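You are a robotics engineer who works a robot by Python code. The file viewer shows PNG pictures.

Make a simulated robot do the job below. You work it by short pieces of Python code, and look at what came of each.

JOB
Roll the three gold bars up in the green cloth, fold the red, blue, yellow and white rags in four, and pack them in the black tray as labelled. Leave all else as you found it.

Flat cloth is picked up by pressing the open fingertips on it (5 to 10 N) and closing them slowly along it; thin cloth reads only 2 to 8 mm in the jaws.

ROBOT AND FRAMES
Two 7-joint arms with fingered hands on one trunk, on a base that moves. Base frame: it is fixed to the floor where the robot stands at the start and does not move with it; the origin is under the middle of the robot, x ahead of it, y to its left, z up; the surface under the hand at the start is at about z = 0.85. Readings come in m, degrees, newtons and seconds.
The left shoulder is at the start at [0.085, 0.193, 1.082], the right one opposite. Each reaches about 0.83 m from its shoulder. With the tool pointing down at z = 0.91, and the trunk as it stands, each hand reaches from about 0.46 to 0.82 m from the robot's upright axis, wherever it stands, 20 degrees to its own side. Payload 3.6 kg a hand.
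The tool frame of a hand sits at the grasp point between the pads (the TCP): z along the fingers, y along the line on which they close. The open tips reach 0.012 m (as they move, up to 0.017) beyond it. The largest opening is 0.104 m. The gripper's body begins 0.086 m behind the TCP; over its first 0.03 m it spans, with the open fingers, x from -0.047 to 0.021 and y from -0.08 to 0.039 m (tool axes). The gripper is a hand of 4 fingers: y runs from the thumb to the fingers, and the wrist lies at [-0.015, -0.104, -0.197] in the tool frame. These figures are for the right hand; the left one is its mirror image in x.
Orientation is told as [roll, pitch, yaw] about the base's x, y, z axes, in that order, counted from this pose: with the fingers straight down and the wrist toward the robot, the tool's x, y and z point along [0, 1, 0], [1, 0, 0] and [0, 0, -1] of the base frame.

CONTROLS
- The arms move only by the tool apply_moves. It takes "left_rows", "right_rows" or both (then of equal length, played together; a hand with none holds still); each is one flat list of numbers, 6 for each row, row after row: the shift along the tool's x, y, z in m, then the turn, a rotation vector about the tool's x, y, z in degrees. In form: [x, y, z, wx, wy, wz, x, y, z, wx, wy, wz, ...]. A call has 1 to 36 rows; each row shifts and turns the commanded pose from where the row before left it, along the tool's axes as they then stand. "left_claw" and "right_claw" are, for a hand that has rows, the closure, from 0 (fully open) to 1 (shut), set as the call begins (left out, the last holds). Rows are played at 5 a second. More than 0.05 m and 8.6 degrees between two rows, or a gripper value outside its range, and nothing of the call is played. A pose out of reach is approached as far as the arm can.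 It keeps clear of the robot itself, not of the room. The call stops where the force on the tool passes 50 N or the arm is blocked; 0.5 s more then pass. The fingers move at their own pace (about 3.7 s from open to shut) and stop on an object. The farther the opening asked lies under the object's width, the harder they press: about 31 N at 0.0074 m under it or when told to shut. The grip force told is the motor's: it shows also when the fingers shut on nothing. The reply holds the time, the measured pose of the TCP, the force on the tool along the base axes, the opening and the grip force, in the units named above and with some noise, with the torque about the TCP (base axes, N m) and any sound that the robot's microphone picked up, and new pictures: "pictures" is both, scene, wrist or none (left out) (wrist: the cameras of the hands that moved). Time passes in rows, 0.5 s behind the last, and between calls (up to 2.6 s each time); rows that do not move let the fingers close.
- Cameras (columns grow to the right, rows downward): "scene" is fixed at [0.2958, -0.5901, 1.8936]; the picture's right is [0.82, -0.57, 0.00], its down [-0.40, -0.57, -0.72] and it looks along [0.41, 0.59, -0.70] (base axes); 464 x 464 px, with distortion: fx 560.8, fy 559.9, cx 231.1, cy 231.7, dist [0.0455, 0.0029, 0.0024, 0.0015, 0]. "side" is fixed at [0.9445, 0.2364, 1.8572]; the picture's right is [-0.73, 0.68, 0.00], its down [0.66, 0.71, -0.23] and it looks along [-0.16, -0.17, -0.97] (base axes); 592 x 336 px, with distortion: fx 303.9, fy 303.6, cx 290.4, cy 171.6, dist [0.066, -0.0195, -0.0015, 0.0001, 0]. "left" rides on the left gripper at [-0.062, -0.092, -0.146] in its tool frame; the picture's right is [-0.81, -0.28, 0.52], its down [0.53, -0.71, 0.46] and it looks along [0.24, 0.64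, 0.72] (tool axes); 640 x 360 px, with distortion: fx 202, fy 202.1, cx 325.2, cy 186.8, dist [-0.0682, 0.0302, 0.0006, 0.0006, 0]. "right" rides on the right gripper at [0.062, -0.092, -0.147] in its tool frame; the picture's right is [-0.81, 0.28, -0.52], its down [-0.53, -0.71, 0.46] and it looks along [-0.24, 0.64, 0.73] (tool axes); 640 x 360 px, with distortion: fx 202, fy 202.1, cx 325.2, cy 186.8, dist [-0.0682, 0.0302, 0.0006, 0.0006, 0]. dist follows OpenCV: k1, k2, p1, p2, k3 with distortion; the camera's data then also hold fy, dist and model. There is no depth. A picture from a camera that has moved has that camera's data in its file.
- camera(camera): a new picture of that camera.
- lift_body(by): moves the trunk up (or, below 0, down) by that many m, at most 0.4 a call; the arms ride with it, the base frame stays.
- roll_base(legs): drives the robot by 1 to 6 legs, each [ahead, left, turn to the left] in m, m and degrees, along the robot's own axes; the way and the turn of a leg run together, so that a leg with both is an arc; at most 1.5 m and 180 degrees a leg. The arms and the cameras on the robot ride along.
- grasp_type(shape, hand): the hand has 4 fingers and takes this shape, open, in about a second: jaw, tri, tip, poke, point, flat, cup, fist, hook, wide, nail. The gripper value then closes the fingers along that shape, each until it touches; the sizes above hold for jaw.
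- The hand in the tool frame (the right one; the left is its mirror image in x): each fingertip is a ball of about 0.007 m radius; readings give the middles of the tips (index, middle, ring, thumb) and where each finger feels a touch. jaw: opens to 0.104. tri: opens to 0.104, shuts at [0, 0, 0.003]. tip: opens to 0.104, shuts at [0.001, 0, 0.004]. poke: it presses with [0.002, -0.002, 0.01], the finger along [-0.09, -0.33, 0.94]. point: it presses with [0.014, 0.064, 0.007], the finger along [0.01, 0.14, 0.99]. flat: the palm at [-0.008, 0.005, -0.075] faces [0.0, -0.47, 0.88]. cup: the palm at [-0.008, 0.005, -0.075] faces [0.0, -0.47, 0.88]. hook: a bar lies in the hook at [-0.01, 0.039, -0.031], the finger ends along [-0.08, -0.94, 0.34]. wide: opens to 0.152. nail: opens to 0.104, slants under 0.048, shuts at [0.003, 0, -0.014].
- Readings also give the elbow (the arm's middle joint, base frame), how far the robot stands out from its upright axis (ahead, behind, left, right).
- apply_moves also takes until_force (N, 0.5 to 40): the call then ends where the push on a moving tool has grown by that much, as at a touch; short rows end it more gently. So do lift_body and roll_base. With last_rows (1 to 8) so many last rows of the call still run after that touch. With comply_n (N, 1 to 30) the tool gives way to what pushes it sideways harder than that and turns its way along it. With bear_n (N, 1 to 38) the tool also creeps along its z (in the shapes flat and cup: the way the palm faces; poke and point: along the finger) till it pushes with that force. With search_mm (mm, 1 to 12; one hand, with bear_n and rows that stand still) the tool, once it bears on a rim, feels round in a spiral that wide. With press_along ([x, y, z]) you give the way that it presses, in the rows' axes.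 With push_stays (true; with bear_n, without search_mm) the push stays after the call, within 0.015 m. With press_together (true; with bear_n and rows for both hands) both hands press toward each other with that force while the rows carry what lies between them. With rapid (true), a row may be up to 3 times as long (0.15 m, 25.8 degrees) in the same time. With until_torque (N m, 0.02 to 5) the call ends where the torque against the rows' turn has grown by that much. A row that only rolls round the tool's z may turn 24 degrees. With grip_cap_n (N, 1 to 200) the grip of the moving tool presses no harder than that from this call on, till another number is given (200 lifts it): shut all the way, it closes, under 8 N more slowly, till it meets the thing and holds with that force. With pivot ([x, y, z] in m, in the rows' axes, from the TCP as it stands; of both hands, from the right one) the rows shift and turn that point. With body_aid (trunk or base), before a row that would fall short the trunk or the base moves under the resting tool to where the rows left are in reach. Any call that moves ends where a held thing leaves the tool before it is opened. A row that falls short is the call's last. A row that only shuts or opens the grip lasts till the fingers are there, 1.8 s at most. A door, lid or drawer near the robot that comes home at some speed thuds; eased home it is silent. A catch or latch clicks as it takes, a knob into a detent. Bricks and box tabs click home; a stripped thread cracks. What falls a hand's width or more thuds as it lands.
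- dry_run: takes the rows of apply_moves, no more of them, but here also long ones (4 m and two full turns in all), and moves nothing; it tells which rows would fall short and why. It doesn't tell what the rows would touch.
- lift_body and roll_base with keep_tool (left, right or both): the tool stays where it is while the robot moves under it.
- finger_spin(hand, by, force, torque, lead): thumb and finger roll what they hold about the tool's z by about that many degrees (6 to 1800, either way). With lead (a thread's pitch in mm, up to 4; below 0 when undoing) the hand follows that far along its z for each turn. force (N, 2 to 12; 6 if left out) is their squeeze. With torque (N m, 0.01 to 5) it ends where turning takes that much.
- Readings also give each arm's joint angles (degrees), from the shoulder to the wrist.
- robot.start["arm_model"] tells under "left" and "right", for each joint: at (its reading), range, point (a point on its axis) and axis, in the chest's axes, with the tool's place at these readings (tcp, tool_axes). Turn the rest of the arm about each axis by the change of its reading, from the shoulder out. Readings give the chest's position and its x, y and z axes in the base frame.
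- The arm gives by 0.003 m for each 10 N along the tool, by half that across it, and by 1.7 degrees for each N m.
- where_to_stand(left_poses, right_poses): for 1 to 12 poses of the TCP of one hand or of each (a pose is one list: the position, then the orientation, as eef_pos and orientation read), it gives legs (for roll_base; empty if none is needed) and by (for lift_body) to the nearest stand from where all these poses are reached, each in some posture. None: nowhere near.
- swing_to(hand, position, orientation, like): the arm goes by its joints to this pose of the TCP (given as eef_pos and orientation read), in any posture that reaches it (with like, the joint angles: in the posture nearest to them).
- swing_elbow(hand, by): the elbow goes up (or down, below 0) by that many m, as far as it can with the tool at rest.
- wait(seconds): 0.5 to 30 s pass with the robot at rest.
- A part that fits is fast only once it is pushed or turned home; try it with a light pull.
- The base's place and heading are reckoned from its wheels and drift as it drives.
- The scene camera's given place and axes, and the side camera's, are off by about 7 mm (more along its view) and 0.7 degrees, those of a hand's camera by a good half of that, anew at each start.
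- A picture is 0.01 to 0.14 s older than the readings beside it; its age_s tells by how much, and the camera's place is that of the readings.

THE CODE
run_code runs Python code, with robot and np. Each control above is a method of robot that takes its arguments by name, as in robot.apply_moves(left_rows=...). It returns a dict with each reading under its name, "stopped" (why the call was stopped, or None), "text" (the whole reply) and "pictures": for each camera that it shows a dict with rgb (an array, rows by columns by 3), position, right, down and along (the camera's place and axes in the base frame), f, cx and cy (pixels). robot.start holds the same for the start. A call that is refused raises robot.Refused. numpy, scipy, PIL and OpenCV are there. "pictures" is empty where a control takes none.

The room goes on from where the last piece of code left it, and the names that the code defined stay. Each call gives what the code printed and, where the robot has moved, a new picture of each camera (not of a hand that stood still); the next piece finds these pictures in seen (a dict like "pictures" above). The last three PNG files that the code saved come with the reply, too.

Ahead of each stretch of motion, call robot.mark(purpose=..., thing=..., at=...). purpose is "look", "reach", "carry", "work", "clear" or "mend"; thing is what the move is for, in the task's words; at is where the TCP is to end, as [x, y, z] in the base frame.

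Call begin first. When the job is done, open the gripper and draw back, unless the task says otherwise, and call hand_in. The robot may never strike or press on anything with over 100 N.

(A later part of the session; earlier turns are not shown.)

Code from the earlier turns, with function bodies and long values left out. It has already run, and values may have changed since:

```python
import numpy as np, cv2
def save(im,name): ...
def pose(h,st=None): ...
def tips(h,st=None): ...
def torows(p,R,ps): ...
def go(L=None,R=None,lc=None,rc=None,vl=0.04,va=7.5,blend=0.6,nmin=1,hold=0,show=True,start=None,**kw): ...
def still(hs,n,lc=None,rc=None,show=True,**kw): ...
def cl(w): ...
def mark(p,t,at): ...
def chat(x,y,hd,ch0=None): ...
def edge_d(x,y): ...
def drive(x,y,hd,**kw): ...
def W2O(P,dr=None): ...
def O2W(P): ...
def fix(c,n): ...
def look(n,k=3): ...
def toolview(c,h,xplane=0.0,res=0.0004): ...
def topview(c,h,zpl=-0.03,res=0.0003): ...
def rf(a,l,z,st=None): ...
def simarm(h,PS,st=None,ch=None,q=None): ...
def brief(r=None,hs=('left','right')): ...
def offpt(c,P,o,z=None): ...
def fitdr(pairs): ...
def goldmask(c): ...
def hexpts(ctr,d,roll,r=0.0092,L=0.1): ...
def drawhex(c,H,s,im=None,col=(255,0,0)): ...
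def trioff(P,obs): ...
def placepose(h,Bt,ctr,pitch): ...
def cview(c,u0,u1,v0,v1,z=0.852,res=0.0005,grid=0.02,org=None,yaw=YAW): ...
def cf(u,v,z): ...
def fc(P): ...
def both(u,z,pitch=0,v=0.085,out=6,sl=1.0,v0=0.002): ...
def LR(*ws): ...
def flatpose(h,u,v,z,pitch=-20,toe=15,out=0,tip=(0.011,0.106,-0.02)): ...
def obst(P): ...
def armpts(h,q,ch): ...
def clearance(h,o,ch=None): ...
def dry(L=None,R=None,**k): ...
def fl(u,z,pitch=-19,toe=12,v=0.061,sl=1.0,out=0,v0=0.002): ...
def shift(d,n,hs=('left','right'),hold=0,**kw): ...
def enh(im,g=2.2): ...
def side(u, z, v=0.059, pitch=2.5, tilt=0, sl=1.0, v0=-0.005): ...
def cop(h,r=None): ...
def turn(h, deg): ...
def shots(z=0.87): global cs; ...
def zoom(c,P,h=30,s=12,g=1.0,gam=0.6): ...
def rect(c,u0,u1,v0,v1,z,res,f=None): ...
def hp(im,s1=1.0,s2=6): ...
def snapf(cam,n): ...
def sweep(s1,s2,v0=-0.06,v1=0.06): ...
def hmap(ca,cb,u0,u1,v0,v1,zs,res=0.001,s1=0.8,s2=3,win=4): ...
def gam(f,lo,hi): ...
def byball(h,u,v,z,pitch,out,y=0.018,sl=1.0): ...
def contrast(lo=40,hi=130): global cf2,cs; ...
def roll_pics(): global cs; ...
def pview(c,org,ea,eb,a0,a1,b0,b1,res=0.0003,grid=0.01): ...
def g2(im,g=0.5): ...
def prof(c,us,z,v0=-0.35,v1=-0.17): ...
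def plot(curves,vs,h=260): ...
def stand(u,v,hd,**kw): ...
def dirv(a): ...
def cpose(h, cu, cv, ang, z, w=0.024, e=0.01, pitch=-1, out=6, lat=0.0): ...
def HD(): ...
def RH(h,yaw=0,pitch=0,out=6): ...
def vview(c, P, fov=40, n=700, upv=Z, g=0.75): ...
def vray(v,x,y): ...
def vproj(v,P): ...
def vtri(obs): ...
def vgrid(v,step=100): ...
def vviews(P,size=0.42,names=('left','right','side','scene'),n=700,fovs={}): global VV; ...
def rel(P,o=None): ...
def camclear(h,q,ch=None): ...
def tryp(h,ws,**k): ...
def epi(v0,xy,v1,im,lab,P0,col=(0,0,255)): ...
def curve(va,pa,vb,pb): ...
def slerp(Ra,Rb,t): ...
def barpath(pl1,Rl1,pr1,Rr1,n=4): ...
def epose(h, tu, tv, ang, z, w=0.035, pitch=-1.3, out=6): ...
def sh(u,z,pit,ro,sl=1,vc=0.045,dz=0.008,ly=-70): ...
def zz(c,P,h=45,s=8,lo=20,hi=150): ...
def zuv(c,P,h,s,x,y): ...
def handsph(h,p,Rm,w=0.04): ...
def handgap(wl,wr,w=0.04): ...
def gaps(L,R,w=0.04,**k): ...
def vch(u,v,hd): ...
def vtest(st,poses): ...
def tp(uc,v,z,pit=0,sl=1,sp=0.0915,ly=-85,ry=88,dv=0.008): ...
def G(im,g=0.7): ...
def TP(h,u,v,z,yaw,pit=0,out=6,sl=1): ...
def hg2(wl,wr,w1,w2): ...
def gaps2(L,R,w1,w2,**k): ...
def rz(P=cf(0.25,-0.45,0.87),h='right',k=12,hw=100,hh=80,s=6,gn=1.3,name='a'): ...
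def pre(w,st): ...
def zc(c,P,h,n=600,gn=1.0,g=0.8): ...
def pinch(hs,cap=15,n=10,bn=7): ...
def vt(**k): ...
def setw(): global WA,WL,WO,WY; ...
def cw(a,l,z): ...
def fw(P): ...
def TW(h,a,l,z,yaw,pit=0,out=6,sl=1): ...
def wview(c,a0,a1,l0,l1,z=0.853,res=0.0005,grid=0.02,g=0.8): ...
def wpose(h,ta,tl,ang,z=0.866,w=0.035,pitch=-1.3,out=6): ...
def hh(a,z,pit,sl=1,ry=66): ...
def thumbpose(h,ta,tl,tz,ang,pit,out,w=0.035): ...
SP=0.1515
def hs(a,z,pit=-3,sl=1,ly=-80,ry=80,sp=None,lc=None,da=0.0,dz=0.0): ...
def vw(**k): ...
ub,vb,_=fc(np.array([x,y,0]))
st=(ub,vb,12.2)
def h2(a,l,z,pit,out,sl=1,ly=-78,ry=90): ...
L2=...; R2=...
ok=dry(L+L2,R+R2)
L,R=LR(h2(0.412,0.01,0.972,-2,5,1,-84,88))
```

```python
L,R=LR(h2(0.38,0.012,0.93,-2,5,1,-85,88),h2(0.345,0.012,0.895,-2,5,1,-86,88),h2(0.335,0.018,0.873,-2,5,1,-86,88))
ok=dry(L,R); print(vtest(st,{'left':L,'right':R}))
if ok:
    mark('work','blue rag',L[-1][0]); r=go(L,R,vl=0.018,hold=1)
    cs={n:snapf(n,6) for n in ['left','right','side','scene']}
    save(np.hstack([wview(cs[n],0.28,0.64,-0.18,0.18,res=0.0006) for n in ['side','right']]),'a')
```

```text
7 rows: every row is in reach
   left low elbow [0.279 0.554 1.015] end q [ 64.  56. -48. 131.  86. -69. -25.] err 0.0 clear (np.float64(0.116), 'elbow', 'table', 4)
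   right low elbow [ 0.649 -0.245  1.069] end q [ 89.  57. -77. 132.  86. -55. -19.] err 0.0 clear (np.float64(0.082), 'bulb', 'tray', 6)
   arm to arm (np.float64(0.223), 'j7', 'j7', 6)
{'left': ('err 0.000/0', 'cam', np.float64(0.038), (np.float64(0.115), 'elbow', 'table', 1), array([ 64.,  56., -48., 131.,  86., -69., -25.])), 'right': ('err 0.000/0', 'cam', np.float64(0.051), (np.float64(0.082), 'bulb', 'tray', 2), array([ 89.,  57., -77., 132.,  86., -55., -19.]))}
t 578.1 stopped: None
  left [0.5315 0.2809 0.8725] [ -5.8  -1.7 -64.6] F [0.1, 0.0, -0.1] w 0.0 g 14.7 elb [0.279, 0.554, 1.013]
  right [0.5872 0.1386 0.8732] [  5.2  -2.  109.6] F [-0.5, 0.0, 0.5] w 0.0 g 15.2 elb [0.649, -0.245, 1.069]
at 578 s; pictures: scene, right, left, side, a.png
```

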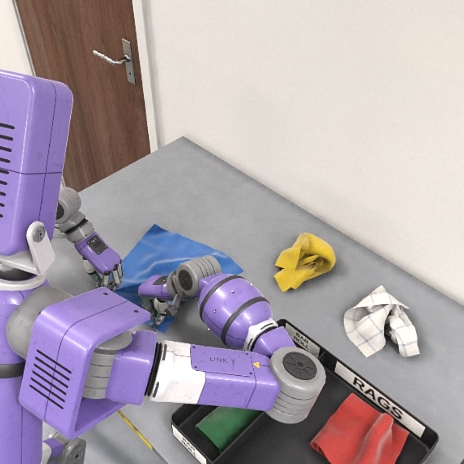

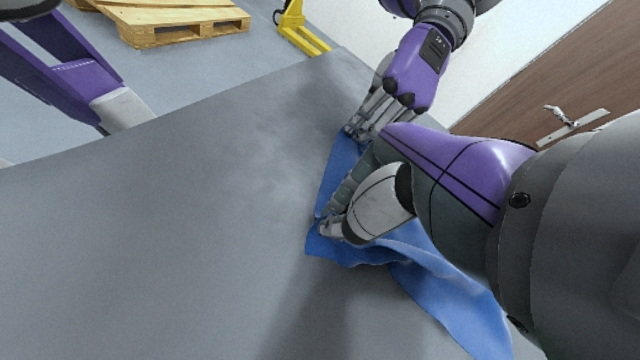

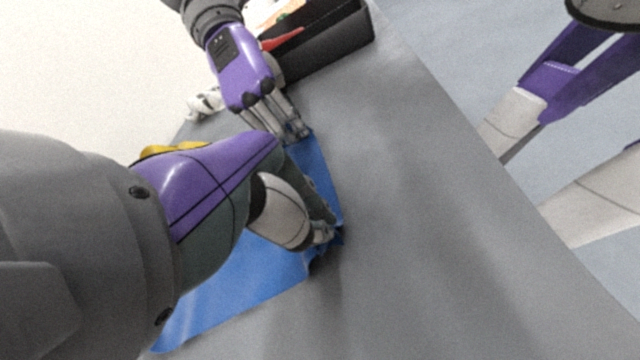

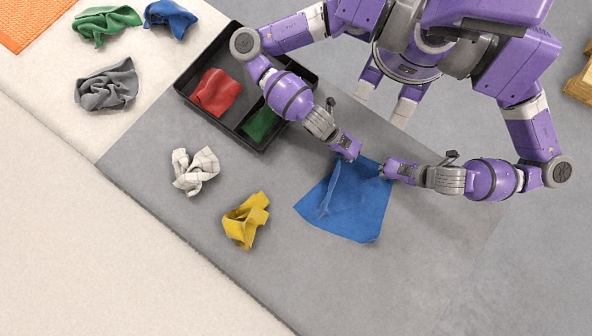

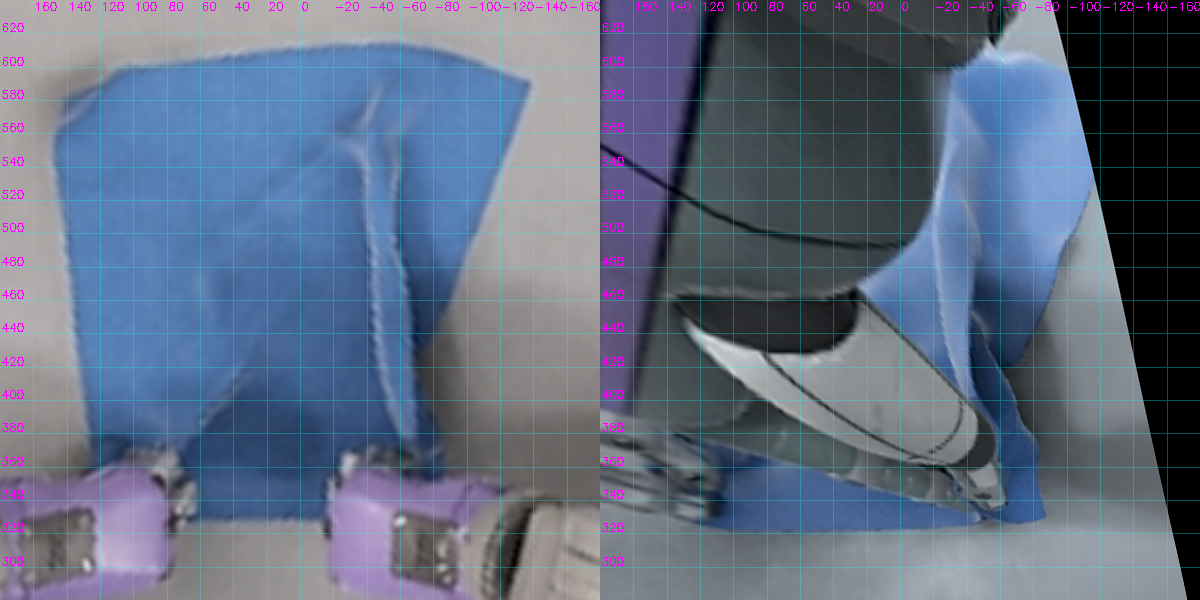

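```python
L,R=LR(h2(0.333,0.058,0.875,-2,5,1,-86,88))
if dry(L,R):
    mark('work','blue rag',L[-1][0]); r=go(L,R,vl=0.014,show=False)
    mark('clear','blue rag',L[-1][0]); r=still(('left','right'),4,lc=cl(0.035),rc=cl(0.035),show=False)
    L=[TW('left',0.336,0.137,0.915,-84,-2,6),TW('left',0.40,0.175,0.955,-45,-2,6),TW('left',0.452,0.165,0.935,-8,-1.3,5)]
    R=[TW('right',0.336,-0.02,0.915,86,-2,5),TW('right',0.40,-0.085,0.955,40,-2,5),TW('right',0.452,-0.105,0.935,-10,-1.3,4)]
    ok=dry(L,R); g=gaps2(L,R,0.035,0.035); print(min(g))
    if ok and min(g)>0.012:
        mark('reach','blue rag',L[-1][0]); r=go(L,R,hold=1)
    cs={n:snapf(n,6) for n in ['left','right','side','scene']}
    save(np.hstack([wview(cs[n],0.28,0.64,-0.18,0.20,res=0.0007) for n in ['side','left','right']]),'a')
```

```text
4 rows: every row is in reach
   left low elbow [0.277 0.555 1.015] end q [ 61.  64. -44. 131.  93. -67. -33.] err 0.0 clear (np.float64(0.116), 'fore', 'table', 0)
   right low elbow [ 0.666 -0.207  1.056] end q [ 90.  49. -78. 131.  81. -56. -10.] err 0.0 clear (np.float64(0.078), 'bulb', 'tray', 2)
   arm to arm (np.float64(0.223), 'j7', 'j7', 2)
17 rows: every row is in reach
   left low elbow [0.285 0.566 1.041] end q [ 71.  59. -43. 137.  47. -83.  56.] err 0.0002 clear (np.float64(0.132), 'j7', 'table', 0)
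   right low elbow [ 0.665 -0.208  1.056] end q [  95.   46.  -72.  137.   40. -101.   91.] err 0.0002 clear (np.float64(0.08), 'bulb', 'tray', 0)
   arm to arm (np.float64(0.116), 'cam', 'cam', 16)
0.041
t 584.9 stopped: None
  left [0.6146 0.3883 0.9348] [-5.3 -1.4 13.4] F [-0.2, -0.1, -0.2] w 0.0361 g 0.1 elb [0.284, 0.567, 1.041]
  right [0.714  0.1381 0.9354] [ 3.8 -1.5 11.6] F [-0.8, -0.2, 0.2] w 0.037 g 0.0 elb [0.68, -0.187, 1.075]
at 585 s; pictures: scene, right, left, side, a.png
```

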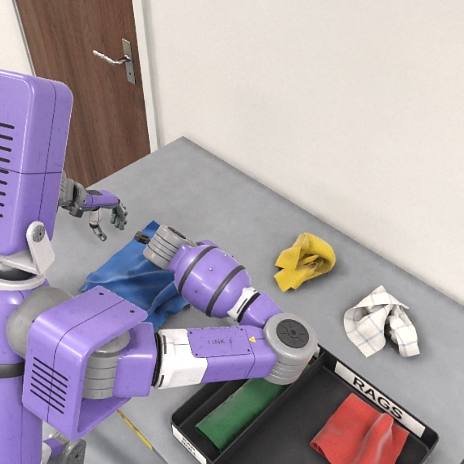

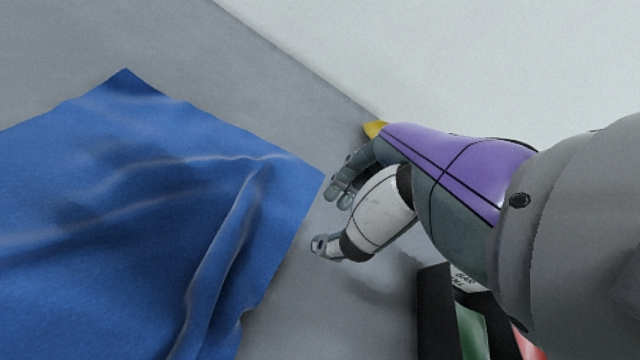

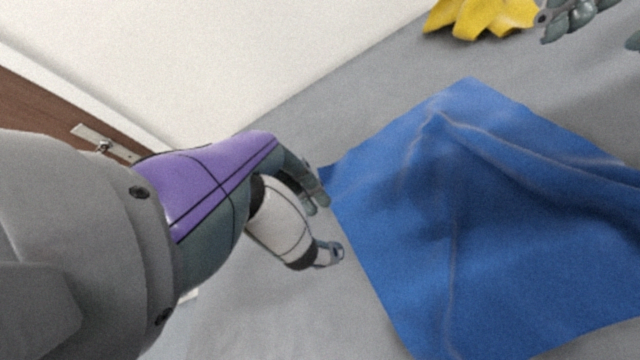

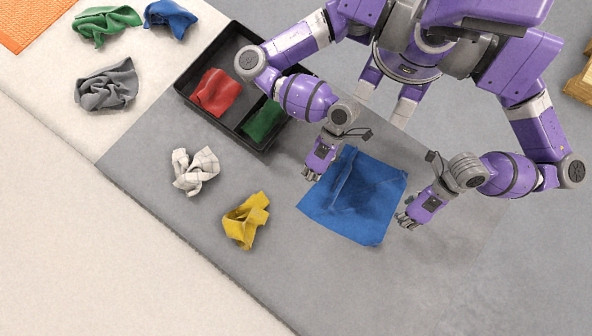

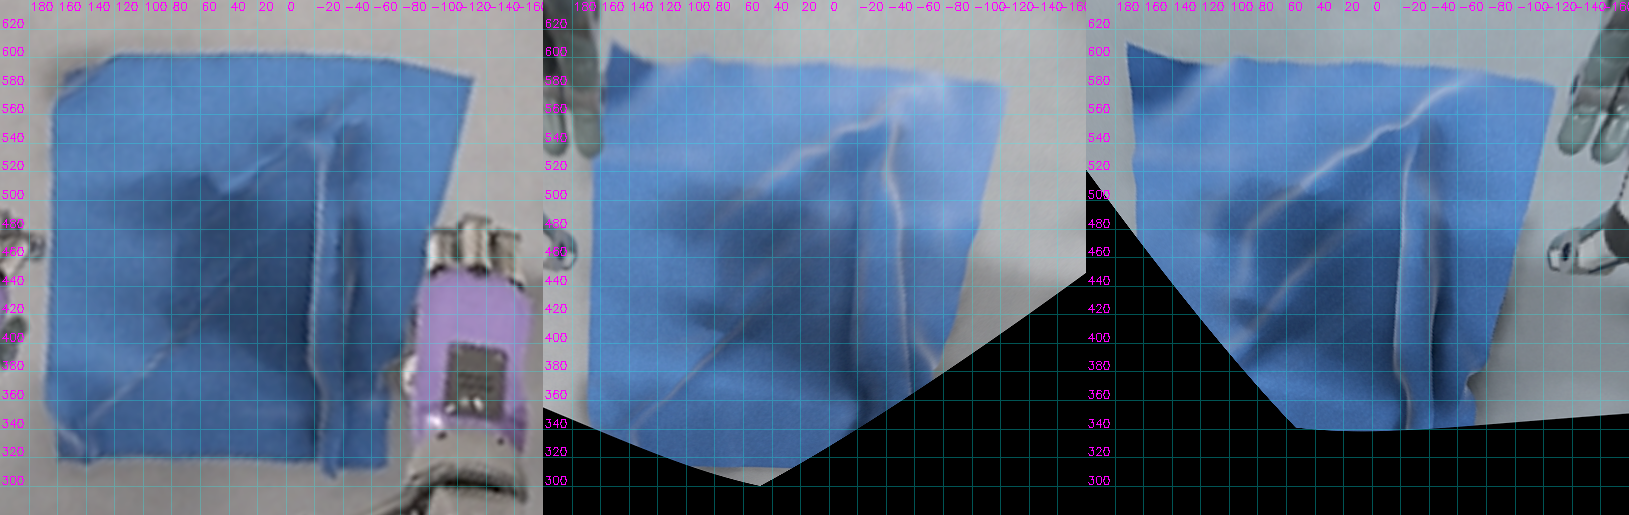

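```python
pl=TW('left',0.456,0.148,0.8665,0,-1.3,4); pr=TW('right',0.446,-0.0765,0.8665,-13,-1.3,4)
L=[(pl[0]+[0,0,0.025],pl[1],1),pl]; R=[(pr[0]+[0,0,0.025],pr[1],1),pr]
ok=dry(L,R); print(min(gaps2(L,R,0.035,0.035)))
for a,pit in [(0.47,-15),(0.49,-25),(0.52,-35)]:
    print(a,pit,vtest(st,{'left':[TW('left',a,0.155,0.878,0,pit,4)],'right':[TW('right',a,-0.09,0.878,0,pit,4)]}))
if ok:
    mark('reach','blue rag',pl[0]); r=go(L,R,vl=0.022,show=False)
    print([fw(p).round(3) for p in tips('left')],[fw(p).round(3) for p in tips('right')])
    r=pinch(('left','right'))
    pl_,Rl=pose('left'); pr_,Rr=pose('right')
    L=[(pl_+[0,0,0.03],Rl,1),TW('left',0.47,0.152,0.93,0,-4,4)]; R=[(pr_+[0,0,0.03],Rr,1),TW('right',0.47,-0.088,0.93,0,-4,4)]
    mark('work','blue rag',L[-1][0]); r=go(L,R,vl=0.018,hold=3)
    cs={n:snapf(n,6) for n in ['left','right','side','scene']}
    save(wview(cs['side'],0.28,0.64,-0.18,0.22,res=0.0006),'a')
```

```text
5 rows: every row is in reach
   left low elbow [0.297 0.544 0.999] end q [ 65.  52. -51. 134.  29. -85.  65.] err 0.0 clear (np.float64(0.097), 'elbow', 'table', 4)
   right low elbow [ 0.674 -0.16   1.034] end q [  89.   40.  -81.  133.   27. -101.   98.] err 0.0 clear (np.float64(0.066), 'elbow', 'tray', 4)
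   arm to arm (np.float64(0.049), 'cam', 'cam', 3)
0.053
0.47 -15 {'left': ('err 0.000/0', 'cam', np.float64(0.109), (np.float64(0.093), 'fore', 'table', 0), array([ 58.,  55., -50., 138.,  12., -77.,  68.])), 'right': ('err 0.000/0', 'cam', np.float64(0.113), (np.float64(0.057), 'bulb', 'tray', 0), array([ 87.,  49., -84., 137.,  11., -86.,  88.]))}
0.49 -25 {'left': ('err 0.000/0', 'cam', np.float64(0.112), (np.float64(0.071), 'bulb', 'table', 0), array([ 52.,  54., -50., 136.,  -4., -70.,  71.])), 'right': ('err 0.000/0', 'cam', np.float64(0.114), (np.float64(0.036), 'bulb', 'tray', 0), array([ 85.,  49., -88., 135.,  -5., -83.,  92.]))}
0.52 -35 {'left': ('err 0.000/0', 'cam', np.float64(0.115), (np.float64(0.044), 'bulb', 'table', 0), array([ 47.,  51., -49., 131., -18., -61.,  75.])), 'right': ('err 0.000/0', 'cam', np.float64(0.116), (np.float64(0.014), 'bulb', 'tray', 0), array([ 83.,  47., -91., 129., -19., -80.,  96.]))}
[array([0.482, 0.143, 0.864]), array([0.481, 0.16 , 0.862]), array([0.481, 0.176, 0.865]), array([0.431, 0.148, 0.863])] [array([ 0.472, -0.076,  0.864]), array([ 0.468, -0.092,  0.864]), array([ 0.464, -0.109,  0.866]), array([ 0.421, -0.071,  0.863])]
t 592.5 stopped: None
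  left [0.6253 0.3751 0.8638] [-4.  -1.6 21.8] F [0.3, 0.1, 6.9] w 0.0 g 15.6 elb [0.296, 0.542, 0.995]
  right [0.6967 0.1622 0.8627] [ 4.  -1.6  8.7] F [-1.3, -0.7, 8.9] w 0.0 g 15.4 elb [0.673, -0.159, 1.031]
     left_mean force : [0.19, 0.41, 6.8]
     right_mean force : [-1.46, 0.13, 6.7]
t 594.8 stopped: None
  left [0.6357 0.3827 0.9263] [-3.8 -3.4 21.3] F [0.1, 0.0, -0.6] w 0.0 g 14.9 elb [0.317, 0.549, 1.014]
  right [0.7246 0.1593 0.9261] [ 4.2 -3.7 21. ] F [-0.5, -0.1, -0.1] w 0.0 g 14.7 elb [0.678, -0.192, 1.073]
     left_mean force : [0.14, 0.13, -0.45]
     right_mean force : [-0.57, -0.08, -0.08]
at 595 s; pictures: scene, right, left, side, a.png
```

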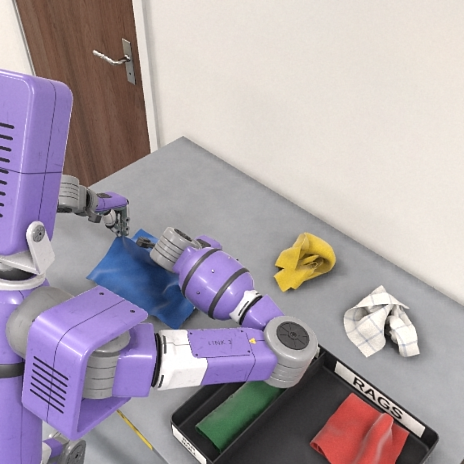

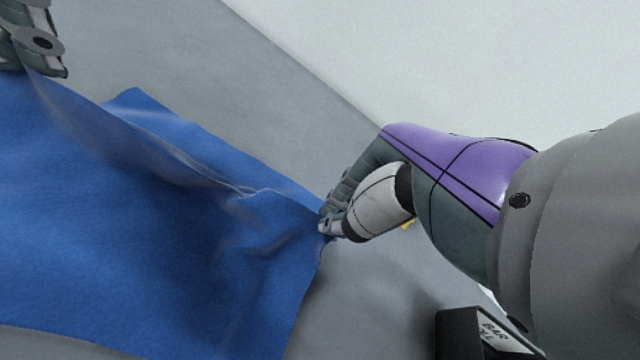

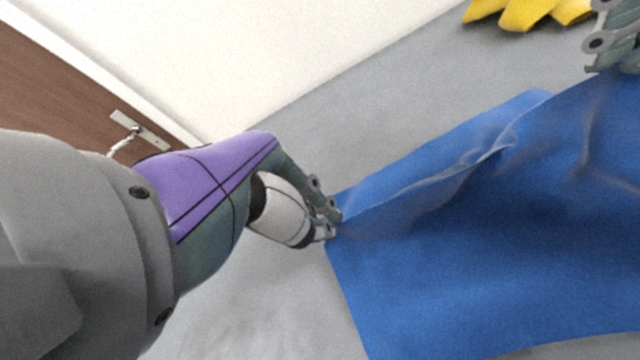

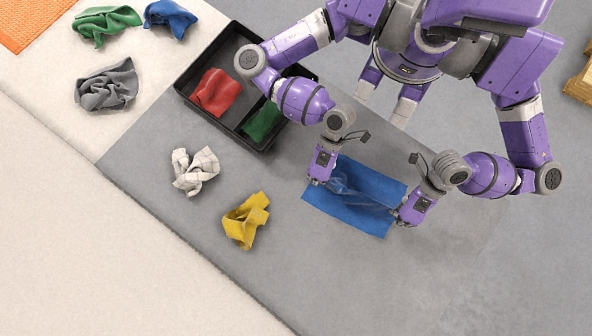

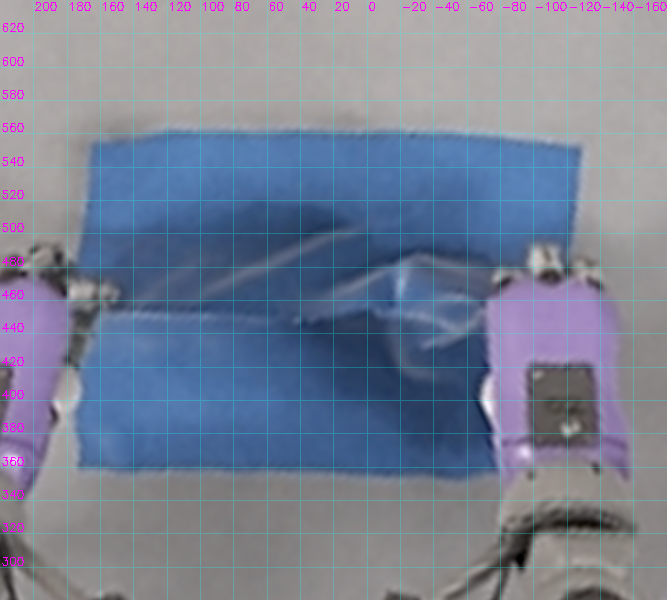

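```python
def hm(a,z,pit,sp,lc=0.03,sl=1): return TW('left',a,lc+sp/2,z,0,pit,4,sl),TW('right',a,lc-sp/2,z,0,pit,4,sl)
L,R=LR(hm(0.475,0.96,-4,0.253),hm(0.50,1.01,-4,0.254),hm(0.585,1.025,-6,0.254))
if dry(L,R):
    mark('work','blue rag',L[-1][0]); r=go(L,R,vl=0.02,hold=4)
    cs={n:snapf(n,6) for n in ['left','right','side','scene']}
    vviews(cw(0.585,0.03,0.95),size=0.38,n=640,fovs={'left':80,'right':80})
    ims=[G(vgrid(VV[k]),0.75) for k in ['scene','side','left','right']]
    save(np.vstack([np.hstack(ims[:2]),np.hstack(ims[2:])]),'a')
```

```text
8 rows: every row is in reach
   left low elbow [0.317 0.549 1.015] end q [ 91.  40. -43. 111.  44. -93.  49.] err 0.0003 clear (np.float64(0.109), 'elbow', 'table', 0)
   right low elbow [ 0.678 -0.192  1.074] end q [108.  40. -67. 111.  50. -86.  65.] err 0.0 clear (np.float64(0.106), 'elbow', 'tray', 0)
   arm to arm (np.float64(0.085), 'cam', 'cam', 0)
t 598.2 stopped: None
  left [0.7412 0.43   1.0254] [-4.  -6.2 21.7] F [0.2, 0.2, -0.5] w 0.0 g 15.1 elb [0.402, 0.536, 1.057]
  right [0.834  0.1944 1.0247] [ 3.8 -6.1 21.8] F [-0.5, 0.0, -0.1] w 0.0 g 15.2 elb [0.701, -0.152, 1.12]
     left_mean force : [0.19, 0.23, -0.44]
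     right_mean force : [-0.44, 0.07, -0.03]
at 602 s; pictures: scene, right, left, side, a.png
```

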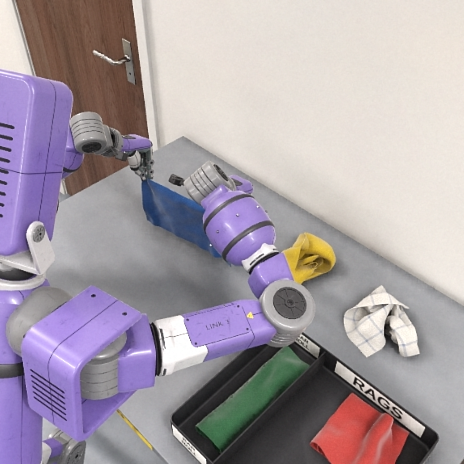

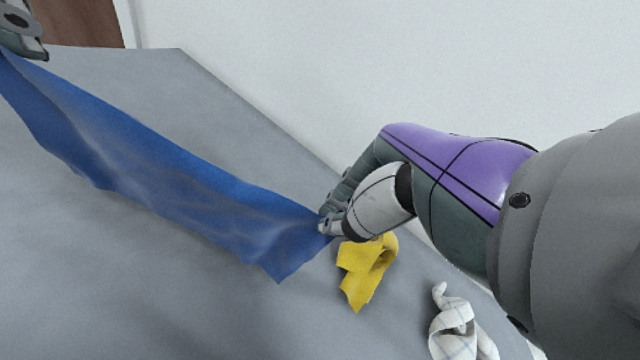

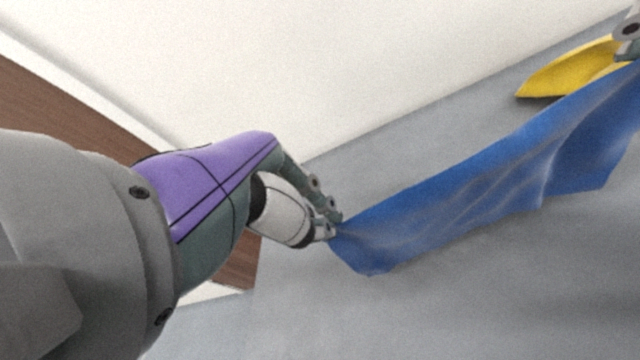

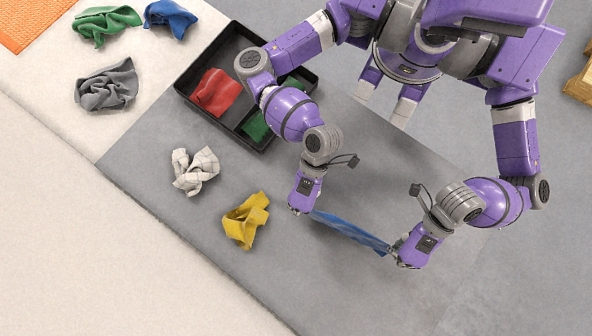

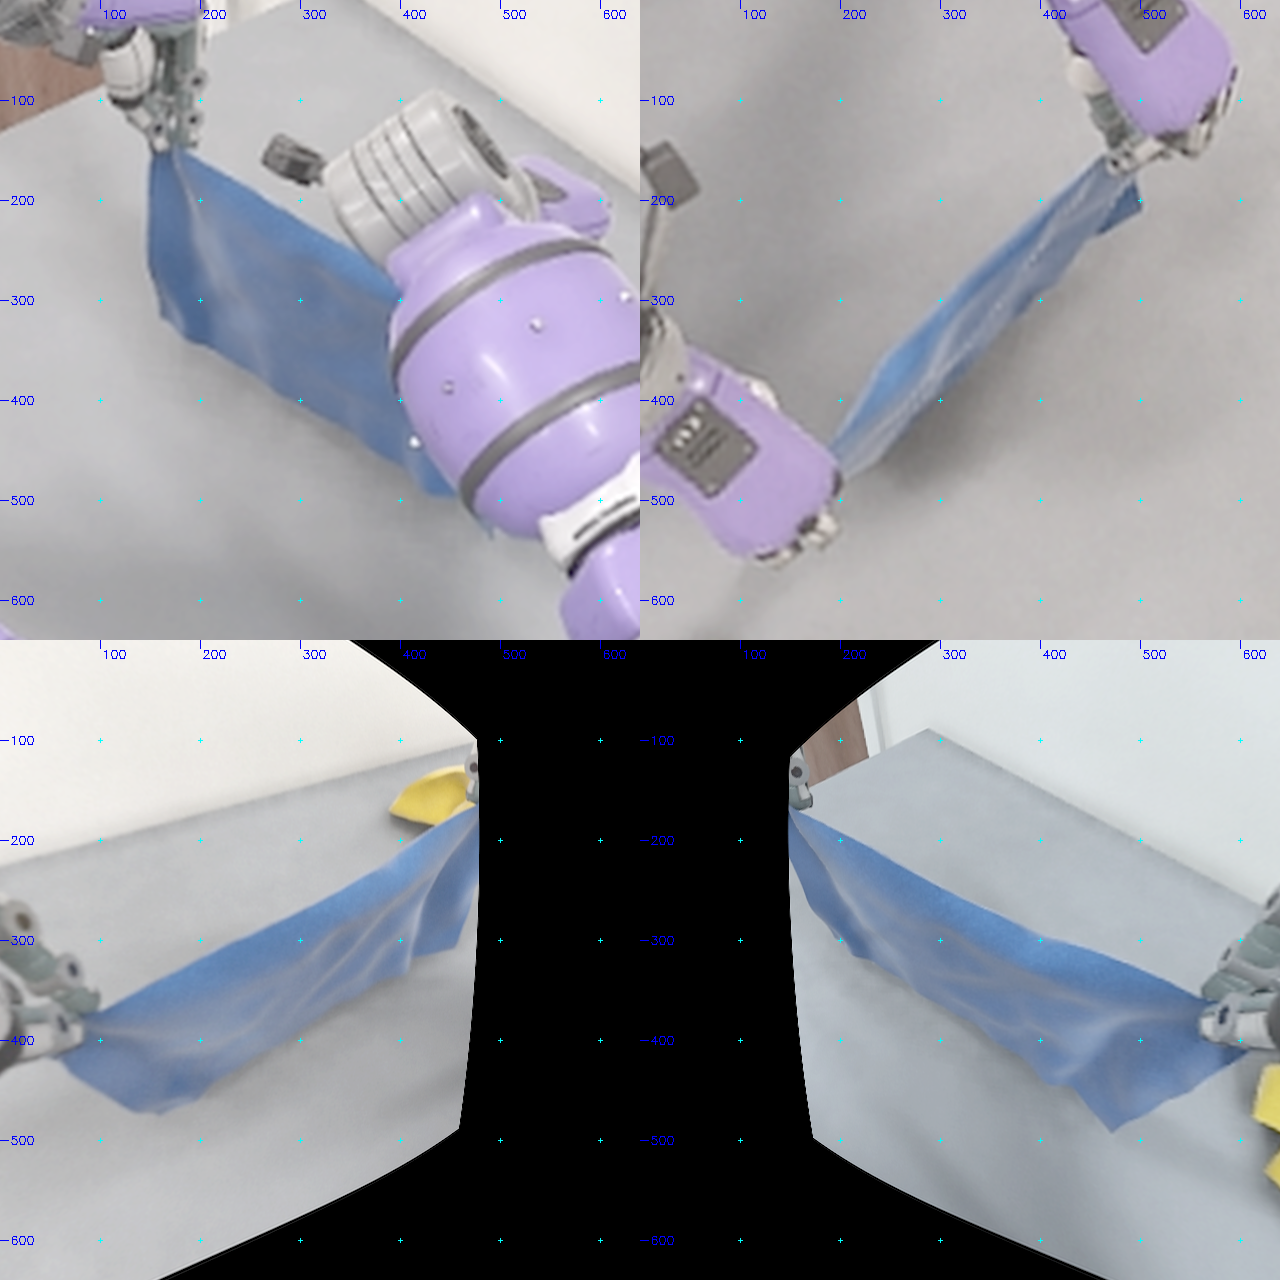

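```python
L,R=LR(hm(0.603,1.003,-6,0.257,sl=0.7),hm(0.585,0.985,-7,0.258,sl=0.7),hm(0.535,0.94,-10,0.258),hm(0.485,0.898,-14,0.258),hm(0.468,0.877,-16,0.257,sl=0.6))
if dry(L,R):
    mark('work','blue rag',L[-1][0]); r=go(L,R,vl=0.018,hold=1)
    cs={n:snapf(n,4) for n in ['side']}
    a=wview(cs['side'],0.40,0.66,-0.16,0.22,res=0.0006)
    mark('clear','blue rag',L[-1][0]); r=still(('left','right'),4,lc=cl(0.03),rc=cl(0.03),show=False)
    cs={n:snapf(n,4) for n in ['side','left','right']}
    save(np.hstack([a,wview(cs['side'],0.40,0.66,-0.16,0.22,res=0.0006)]),'a')
```

```text
10 rows: every row is in reach
   left low elbow [0.26  0.544 0.993] end q [ 55.  56. -49. 139.  10. -76.  68.] err 0.0002 clear (np.float64(0.091), 'fore', 'table', 9)
   right low elbow [ 0.65  -0.218  1.033] end q [ 83.  50. -81. 138.   8. -85.  87.] err 0.0002 clear (np.float64(0.049), 'bulb', 'tray', 9)
   arm to arm (np.float64(0.098), 'cam', 'cam', 0)
t 609.0 stopped: None
  left [0.6314 0.3886 0.8769] [ -3.8 -16.1  21.2] F [0.2, 0.0, -0.2] w 0.0 g 15.1 elb [0.26, 0.545, 0.996]
  right [0.7259 0.149  0.8778] [  3.9 -15.5  21.3] F [-0.4, 0.0, 0.2] w 0.0 g 15.1 elb [0.65, -0.217, 1.033]
at 611 s; pictures: scene, right, left, side, a.png
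```

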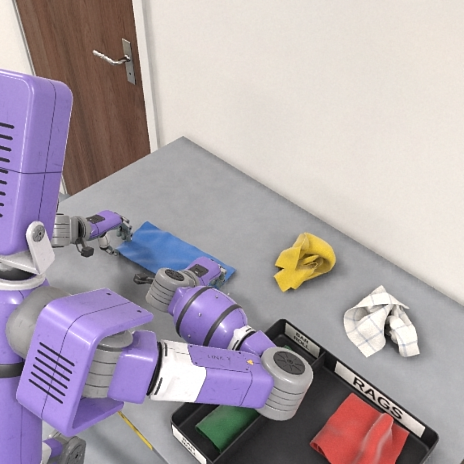

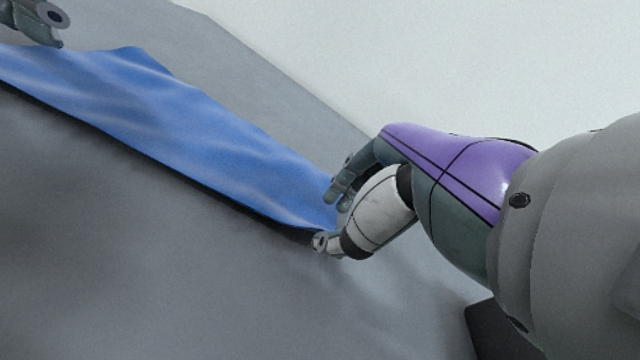

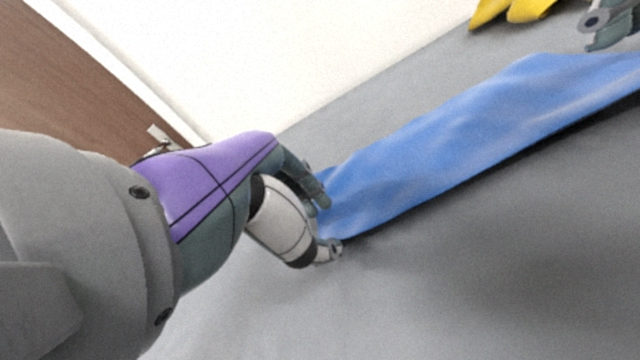

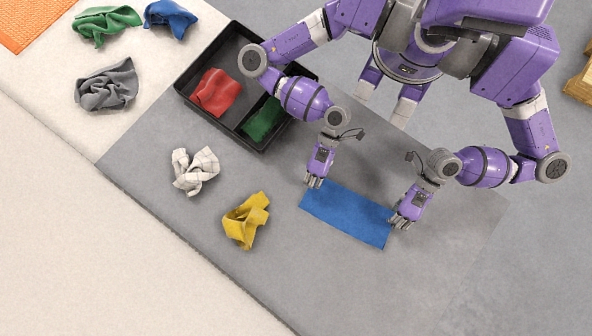

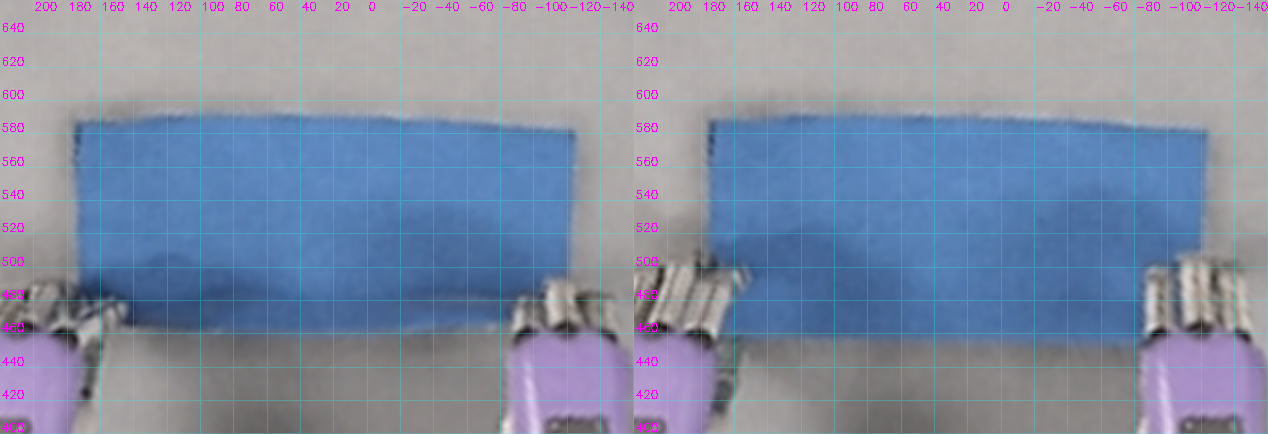

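```python
def hq(ac,l,z,sp=0.093,pl=0,pr=0,sl=1,ly=-90,ry=90,ol=8,orr=3): return TW('left',ac+sp/2,l,z,ly,pl,ol,sl),TW('right',ac-sp/2,l,z,ry,pr,orr,sl)
e=hq(0.517,0.025,0.925,pl=-0.6,pr=-0.8,ly=-88,ry=88)
print(hg2(*hq(0.517,0.025,0.867,ly=-88,ry=88),0.042,0.042),hg2(*hq(0.517,0.025,0.867),0.042,0.042),hg2(*hq(0.517,0.025,0.867),0.0,0.0),hg2(*hq(0.517,0.025,0.867,ly=-88,ry=88),0.0,0.0))
print(vtest(st,{'left':[e[0]],'right':[e[1]]}))
L=[TW('left',0.458,0.163,0.895,0,-10,4),TW('left',0.47,0.165,0.93,-15,-5,5),TW('left',0.545,0.11,0.94,-65,-2,7),e[0]]
R=[TW('right',0.458,-0.103,0.895,0,-10,4),TW('right',0.455,-0.105,0.93,15,-5,4),TW('right',0.462,-0.055,0.94,65,-2,3),e[1]]
ok=dry(L,R); g=gaps2(L,R,0.042,0.042); print(g)
```

```text
(0.022, 18, 14) (0.024, 18, 14) (0.024, 18, 14) (0.022, 18, 14)
{'left': ('err 0.000/0', 'cam', np.float64(0.015), (np.float64(0.174), 'elbow', 'table', 0), array([101.,  23., -65.,  68., 101., -79., -47.])), 'right': ('err 0.000/0', 'cam', np.float64(0.057), (np.float64(0.163), 'fore', 'tray', 0), array([114.,  34., -91., 101., 104., -53., -26.]))}
16 rows: every row is in reach
   left low elbow [0.261 0.546 0.997] end q [ 97.  20. -56.  68.  93. -85. -46.] err 0.0 clear (np.float64(0.094), 'fore', 'table', 0)
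   right low elbow [ 0.651 -0.217  1.035] end q [104.  33. -77. 101.  96. -63. -24.] err 0.0 clear (np.float64(0.053), 'bulb', 'tray', 0)
   arm to arm (np.float64(0.098), 'j7', 'j7', 15)
[0.106, 0.114, 0.135, 0.164, 0.185, 0.177, 0.154, 0.134, 0.117, 0.103, 0.085, 0.049, 0.028, 0.03, 0.022, 0.022]
at 611 s; pictures: scene, side
```

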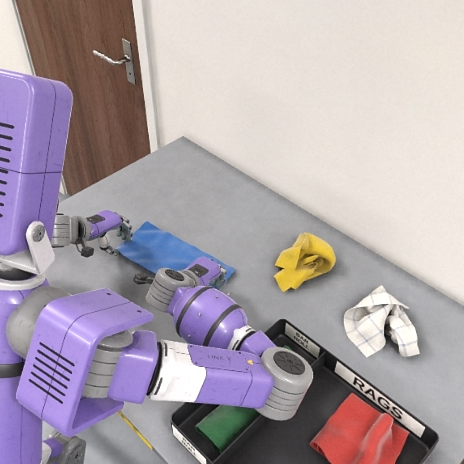

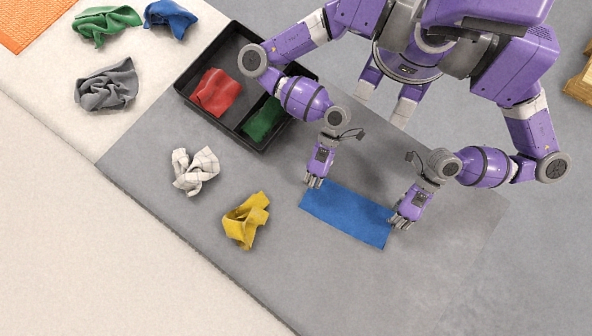

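```python
L=[TW('left',0.457,0.18,0.886,0,-12,4),TW('left',0.49,0.195,0.935,-20,-5,5)]
R=[TW('right',0.457,-0.12,0.886,0,-12,4),TW('right',0.475,-0.14,0.935,20,-5,4)]
if dry(L,R):
    mark('clear','blue rag',L[-1][0]); r=go(L,R,lc=cl(0.042),rc=cl(0.042),vl=0.025)
    cs={n:snapf(n,8) for n in ['side','left','right']}
    save(np.vstack([wview(cs[n],0.43,0.61,-0.15,0.20,res=0.0004,grid=0.01,z=0.854) for n in ['side','left','right']]),'a')
```

```text
7 rows: every row is in reach
   left low elbow [0.259 0.546 0.998] end q [ 73.  66. -44. 127.  58. -64.  36.] err 0.0001 clear (np.float64(0.094), 'fore', 'table', 0)
   right low elbow [ 0.65  -0.219  1.035] end q [ 97.  65. -74. 133.  51. -63.  54.] err 0.0 clear (np.float64(0.052), 'bulb', 'tray', 0)
   arm to arm (np.float64(0.105), 'cam', 'cam', 0)
t 612.6 stopped: None
  left [0.639  0.4309 0.9352] [-5.2 -4.9  1.7] F [0.2, 0.1, -0.3] w 0.0428 g 0.1 elb [0.259, 0.577, 1.066]
  right [0.7477 0.1138 0.9347] [ 3.9 -5.6 41.5] F [-0.5, 0.0, 0.2] w 0.0414 g 0.1 elb [0.638, -0.276, 1.108]
at 613 s; pictures: scene, right, left, side, a.png
```

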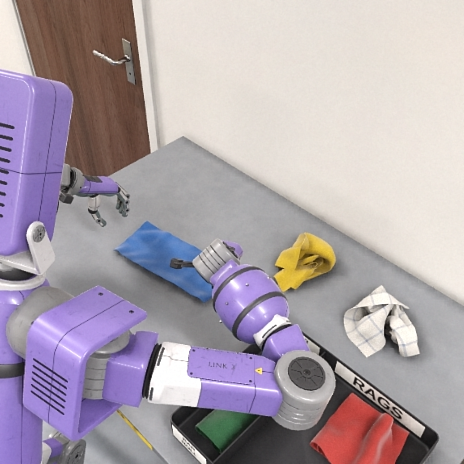

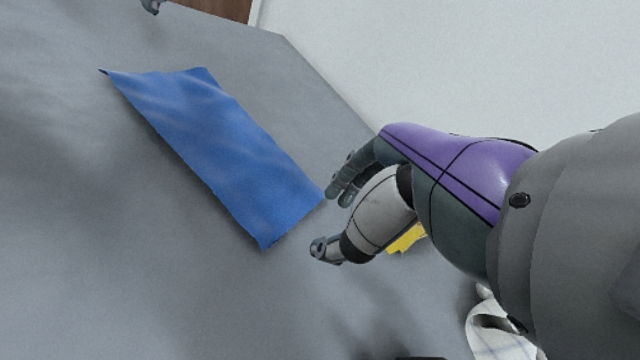

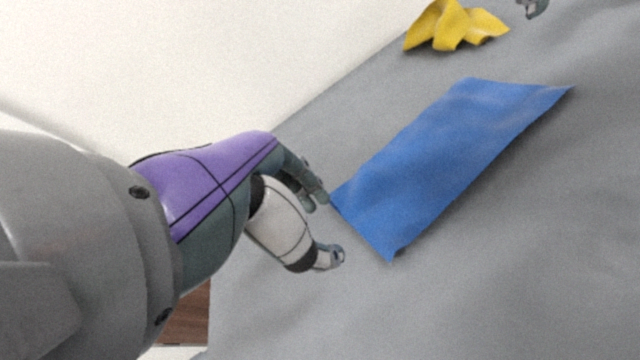

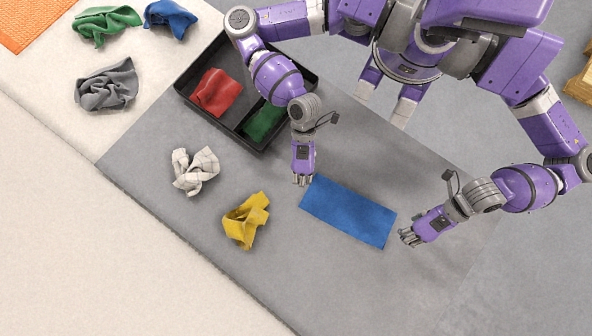

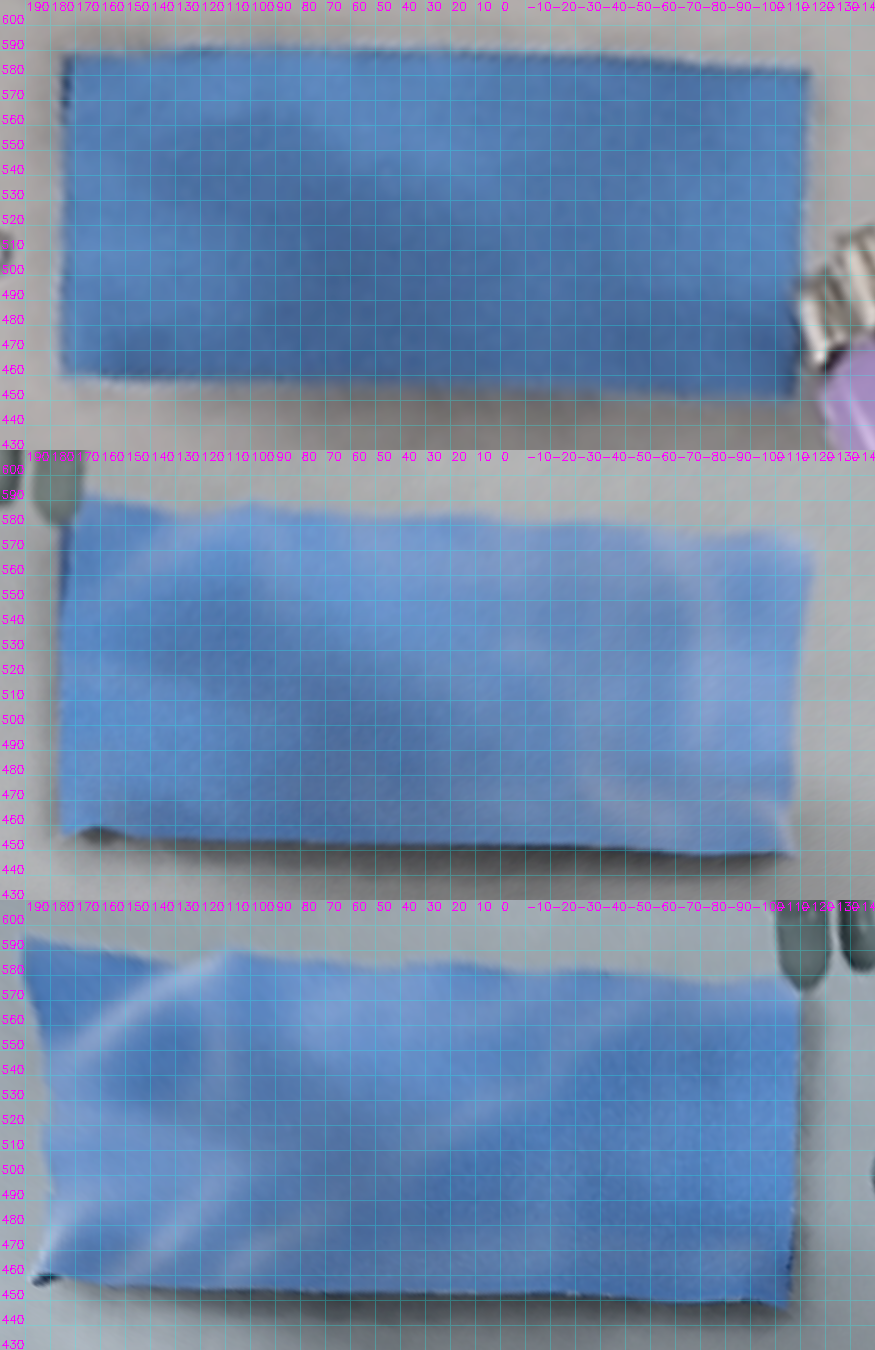

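```python
pl=TW('left',0.5605,0.0275,0.8675,-90,-0.6,7); pr=TW('right',0.468,0.030,0.8675,88.5,-0.8,3)
L=[TW('left',0.548,0.11,0.94,-68,-2,7),(pl[0]+[0,0,0.05],pl[1],1),(pl[0]+[0,0,0.02],pl[1],0.6),(pl[0],pl[1],0.5)]
R=[TW('right',0.465,-0.055,0.94,68,-2,3),(pr[0]+[0,0,0.05],pr[1],1),(pr[0]+[0,0,0.02],pr[1],0.6),(pr[0],pr[1],0.5)]
ok=dry(L,R); g=gaps2(L,R,0.042,0.042); print(min(g))
if ok and min(g)>0.014:
    mark('reach','blue rag',pl[0]); r=go(L,R,vl=0.035,show=False)
    print([fw(p).round(3) for p in tips('left')],[fw(p).round(3) for p in tips('right')])
    r=pinch(('left','right'),cap=18,n=11)
    L,R=LR(hq(0.5145,0.029,0.90,sp=0.0905,ly=-90,ry=88.5,ol=7),hq(0.50,0.029,0.97,sp=0.0905,ly=-89,ry=89,ol=7),hq(0.47,0.029,1.075,sp=0.0905,ly=-88,ry=88,ol=7))
    if dry(L,R):
        mark('work','blue rag',L[-1][0]); r=go(L,R,vl=0.02,hold=3)
        cs={n:snapf(n,6) for n in ['left','right','side','scene']}
        vviews(cw(0.48,0.03,1.0),size=0.30,n=640,fovs={'left':60,'right':60})
        ims=[G(vgrid(VV[k]),0.75) for k in ['scene','side','left','right']]
        save(np.vstack([np.hstack(ims[:2]),np.hstack(ims[2:])]),'a')
```

```text
15 rows: every row is in reach
   left low elbow [0.478 0.459 1.035] end q [ 92.  20. -57.  66.  92. -81. -53.] err 0.0001 clear (np.float64(0.123), 'bulb', 'table', 14)
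   right low elbow [ 0.697 -0.109  1.069] end q [ 99.  32. -82.  98.  93. -57. -27.] err 0.0001 clear (np.float64(0.098), 'fore', 'tray', 14)
   arm to arm (np.float64(0.095), 'j7', 'j7', 11)
0.022
[array([ 0.553, -0.001,  0.864]), array([ 0.57 , -0.001,  0.862]), array([ 0.586, -0.001,  0.865]), array([0.559, 0.057, 0.863])] [array([0.462, 0.058, 0.863]), array([0.479, 0.057, 0.863]), array([0.495, 0.057, 0.866]), array([0.466, 0.001, 0.864])]
t 622.0 stopped: None
  left [0.7646 0.2991 0.8654] [ -6.8  -0.8 -68.6] F [-2.5, -0.5, 7.0] w 0.0 g 18.0 elb [0.477, 0.458, 1.031]
  right [0.6784 0.2692 0.8633] [  3.2  -0.8 110. ] F [1.7, 1.9, 6.8] w 0.0 g 17.9 elb [0.697, -0.108, 1.067]
     left_mean force : [-2.3, -0.26, 7.28]
     right_mean force : [1.45, 1.4, 6.74]
9 rows: every row is in reach
   left low elbow [0.477 0.458 1.032] end q [108.  24. -50.  82.  99. -95. -27.] err 0.0 clear (np.float64(0.122), 'bulb', 'table', 0)
   right low elbow [ 0.697 -0.109  1.068] end q [120.  33. -71. 108. 107. -73. -10.] err 0.0 clear (np.float64(0.097), 'fore', 'tray', 0)
   arm to arm (np.float64(0.092), 'j7', 'j7', 1)
t 625.5 stopped: None
  left [0.7231 0.2854 1.071 ] [ -7.    0.1 -66.4] F [-0.4, -0.7, -0.3] w 0.0 g 17.7 elb [0.485, 0.486, 1.118]
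  right [0.6384 0.2511 1.0707] [  3.3   0.3 109.5] F [0.2, 0.2, 0.1] w 0.0 g 17.7 elb [0.71, -0.111, 1.173]
     left_mean force : [-0.39, -0.68, -0.31]
     right_mean force : [0.22, 0.25, 0.24]
at 626 s; pictures: scene, right, left, side, a.png
```

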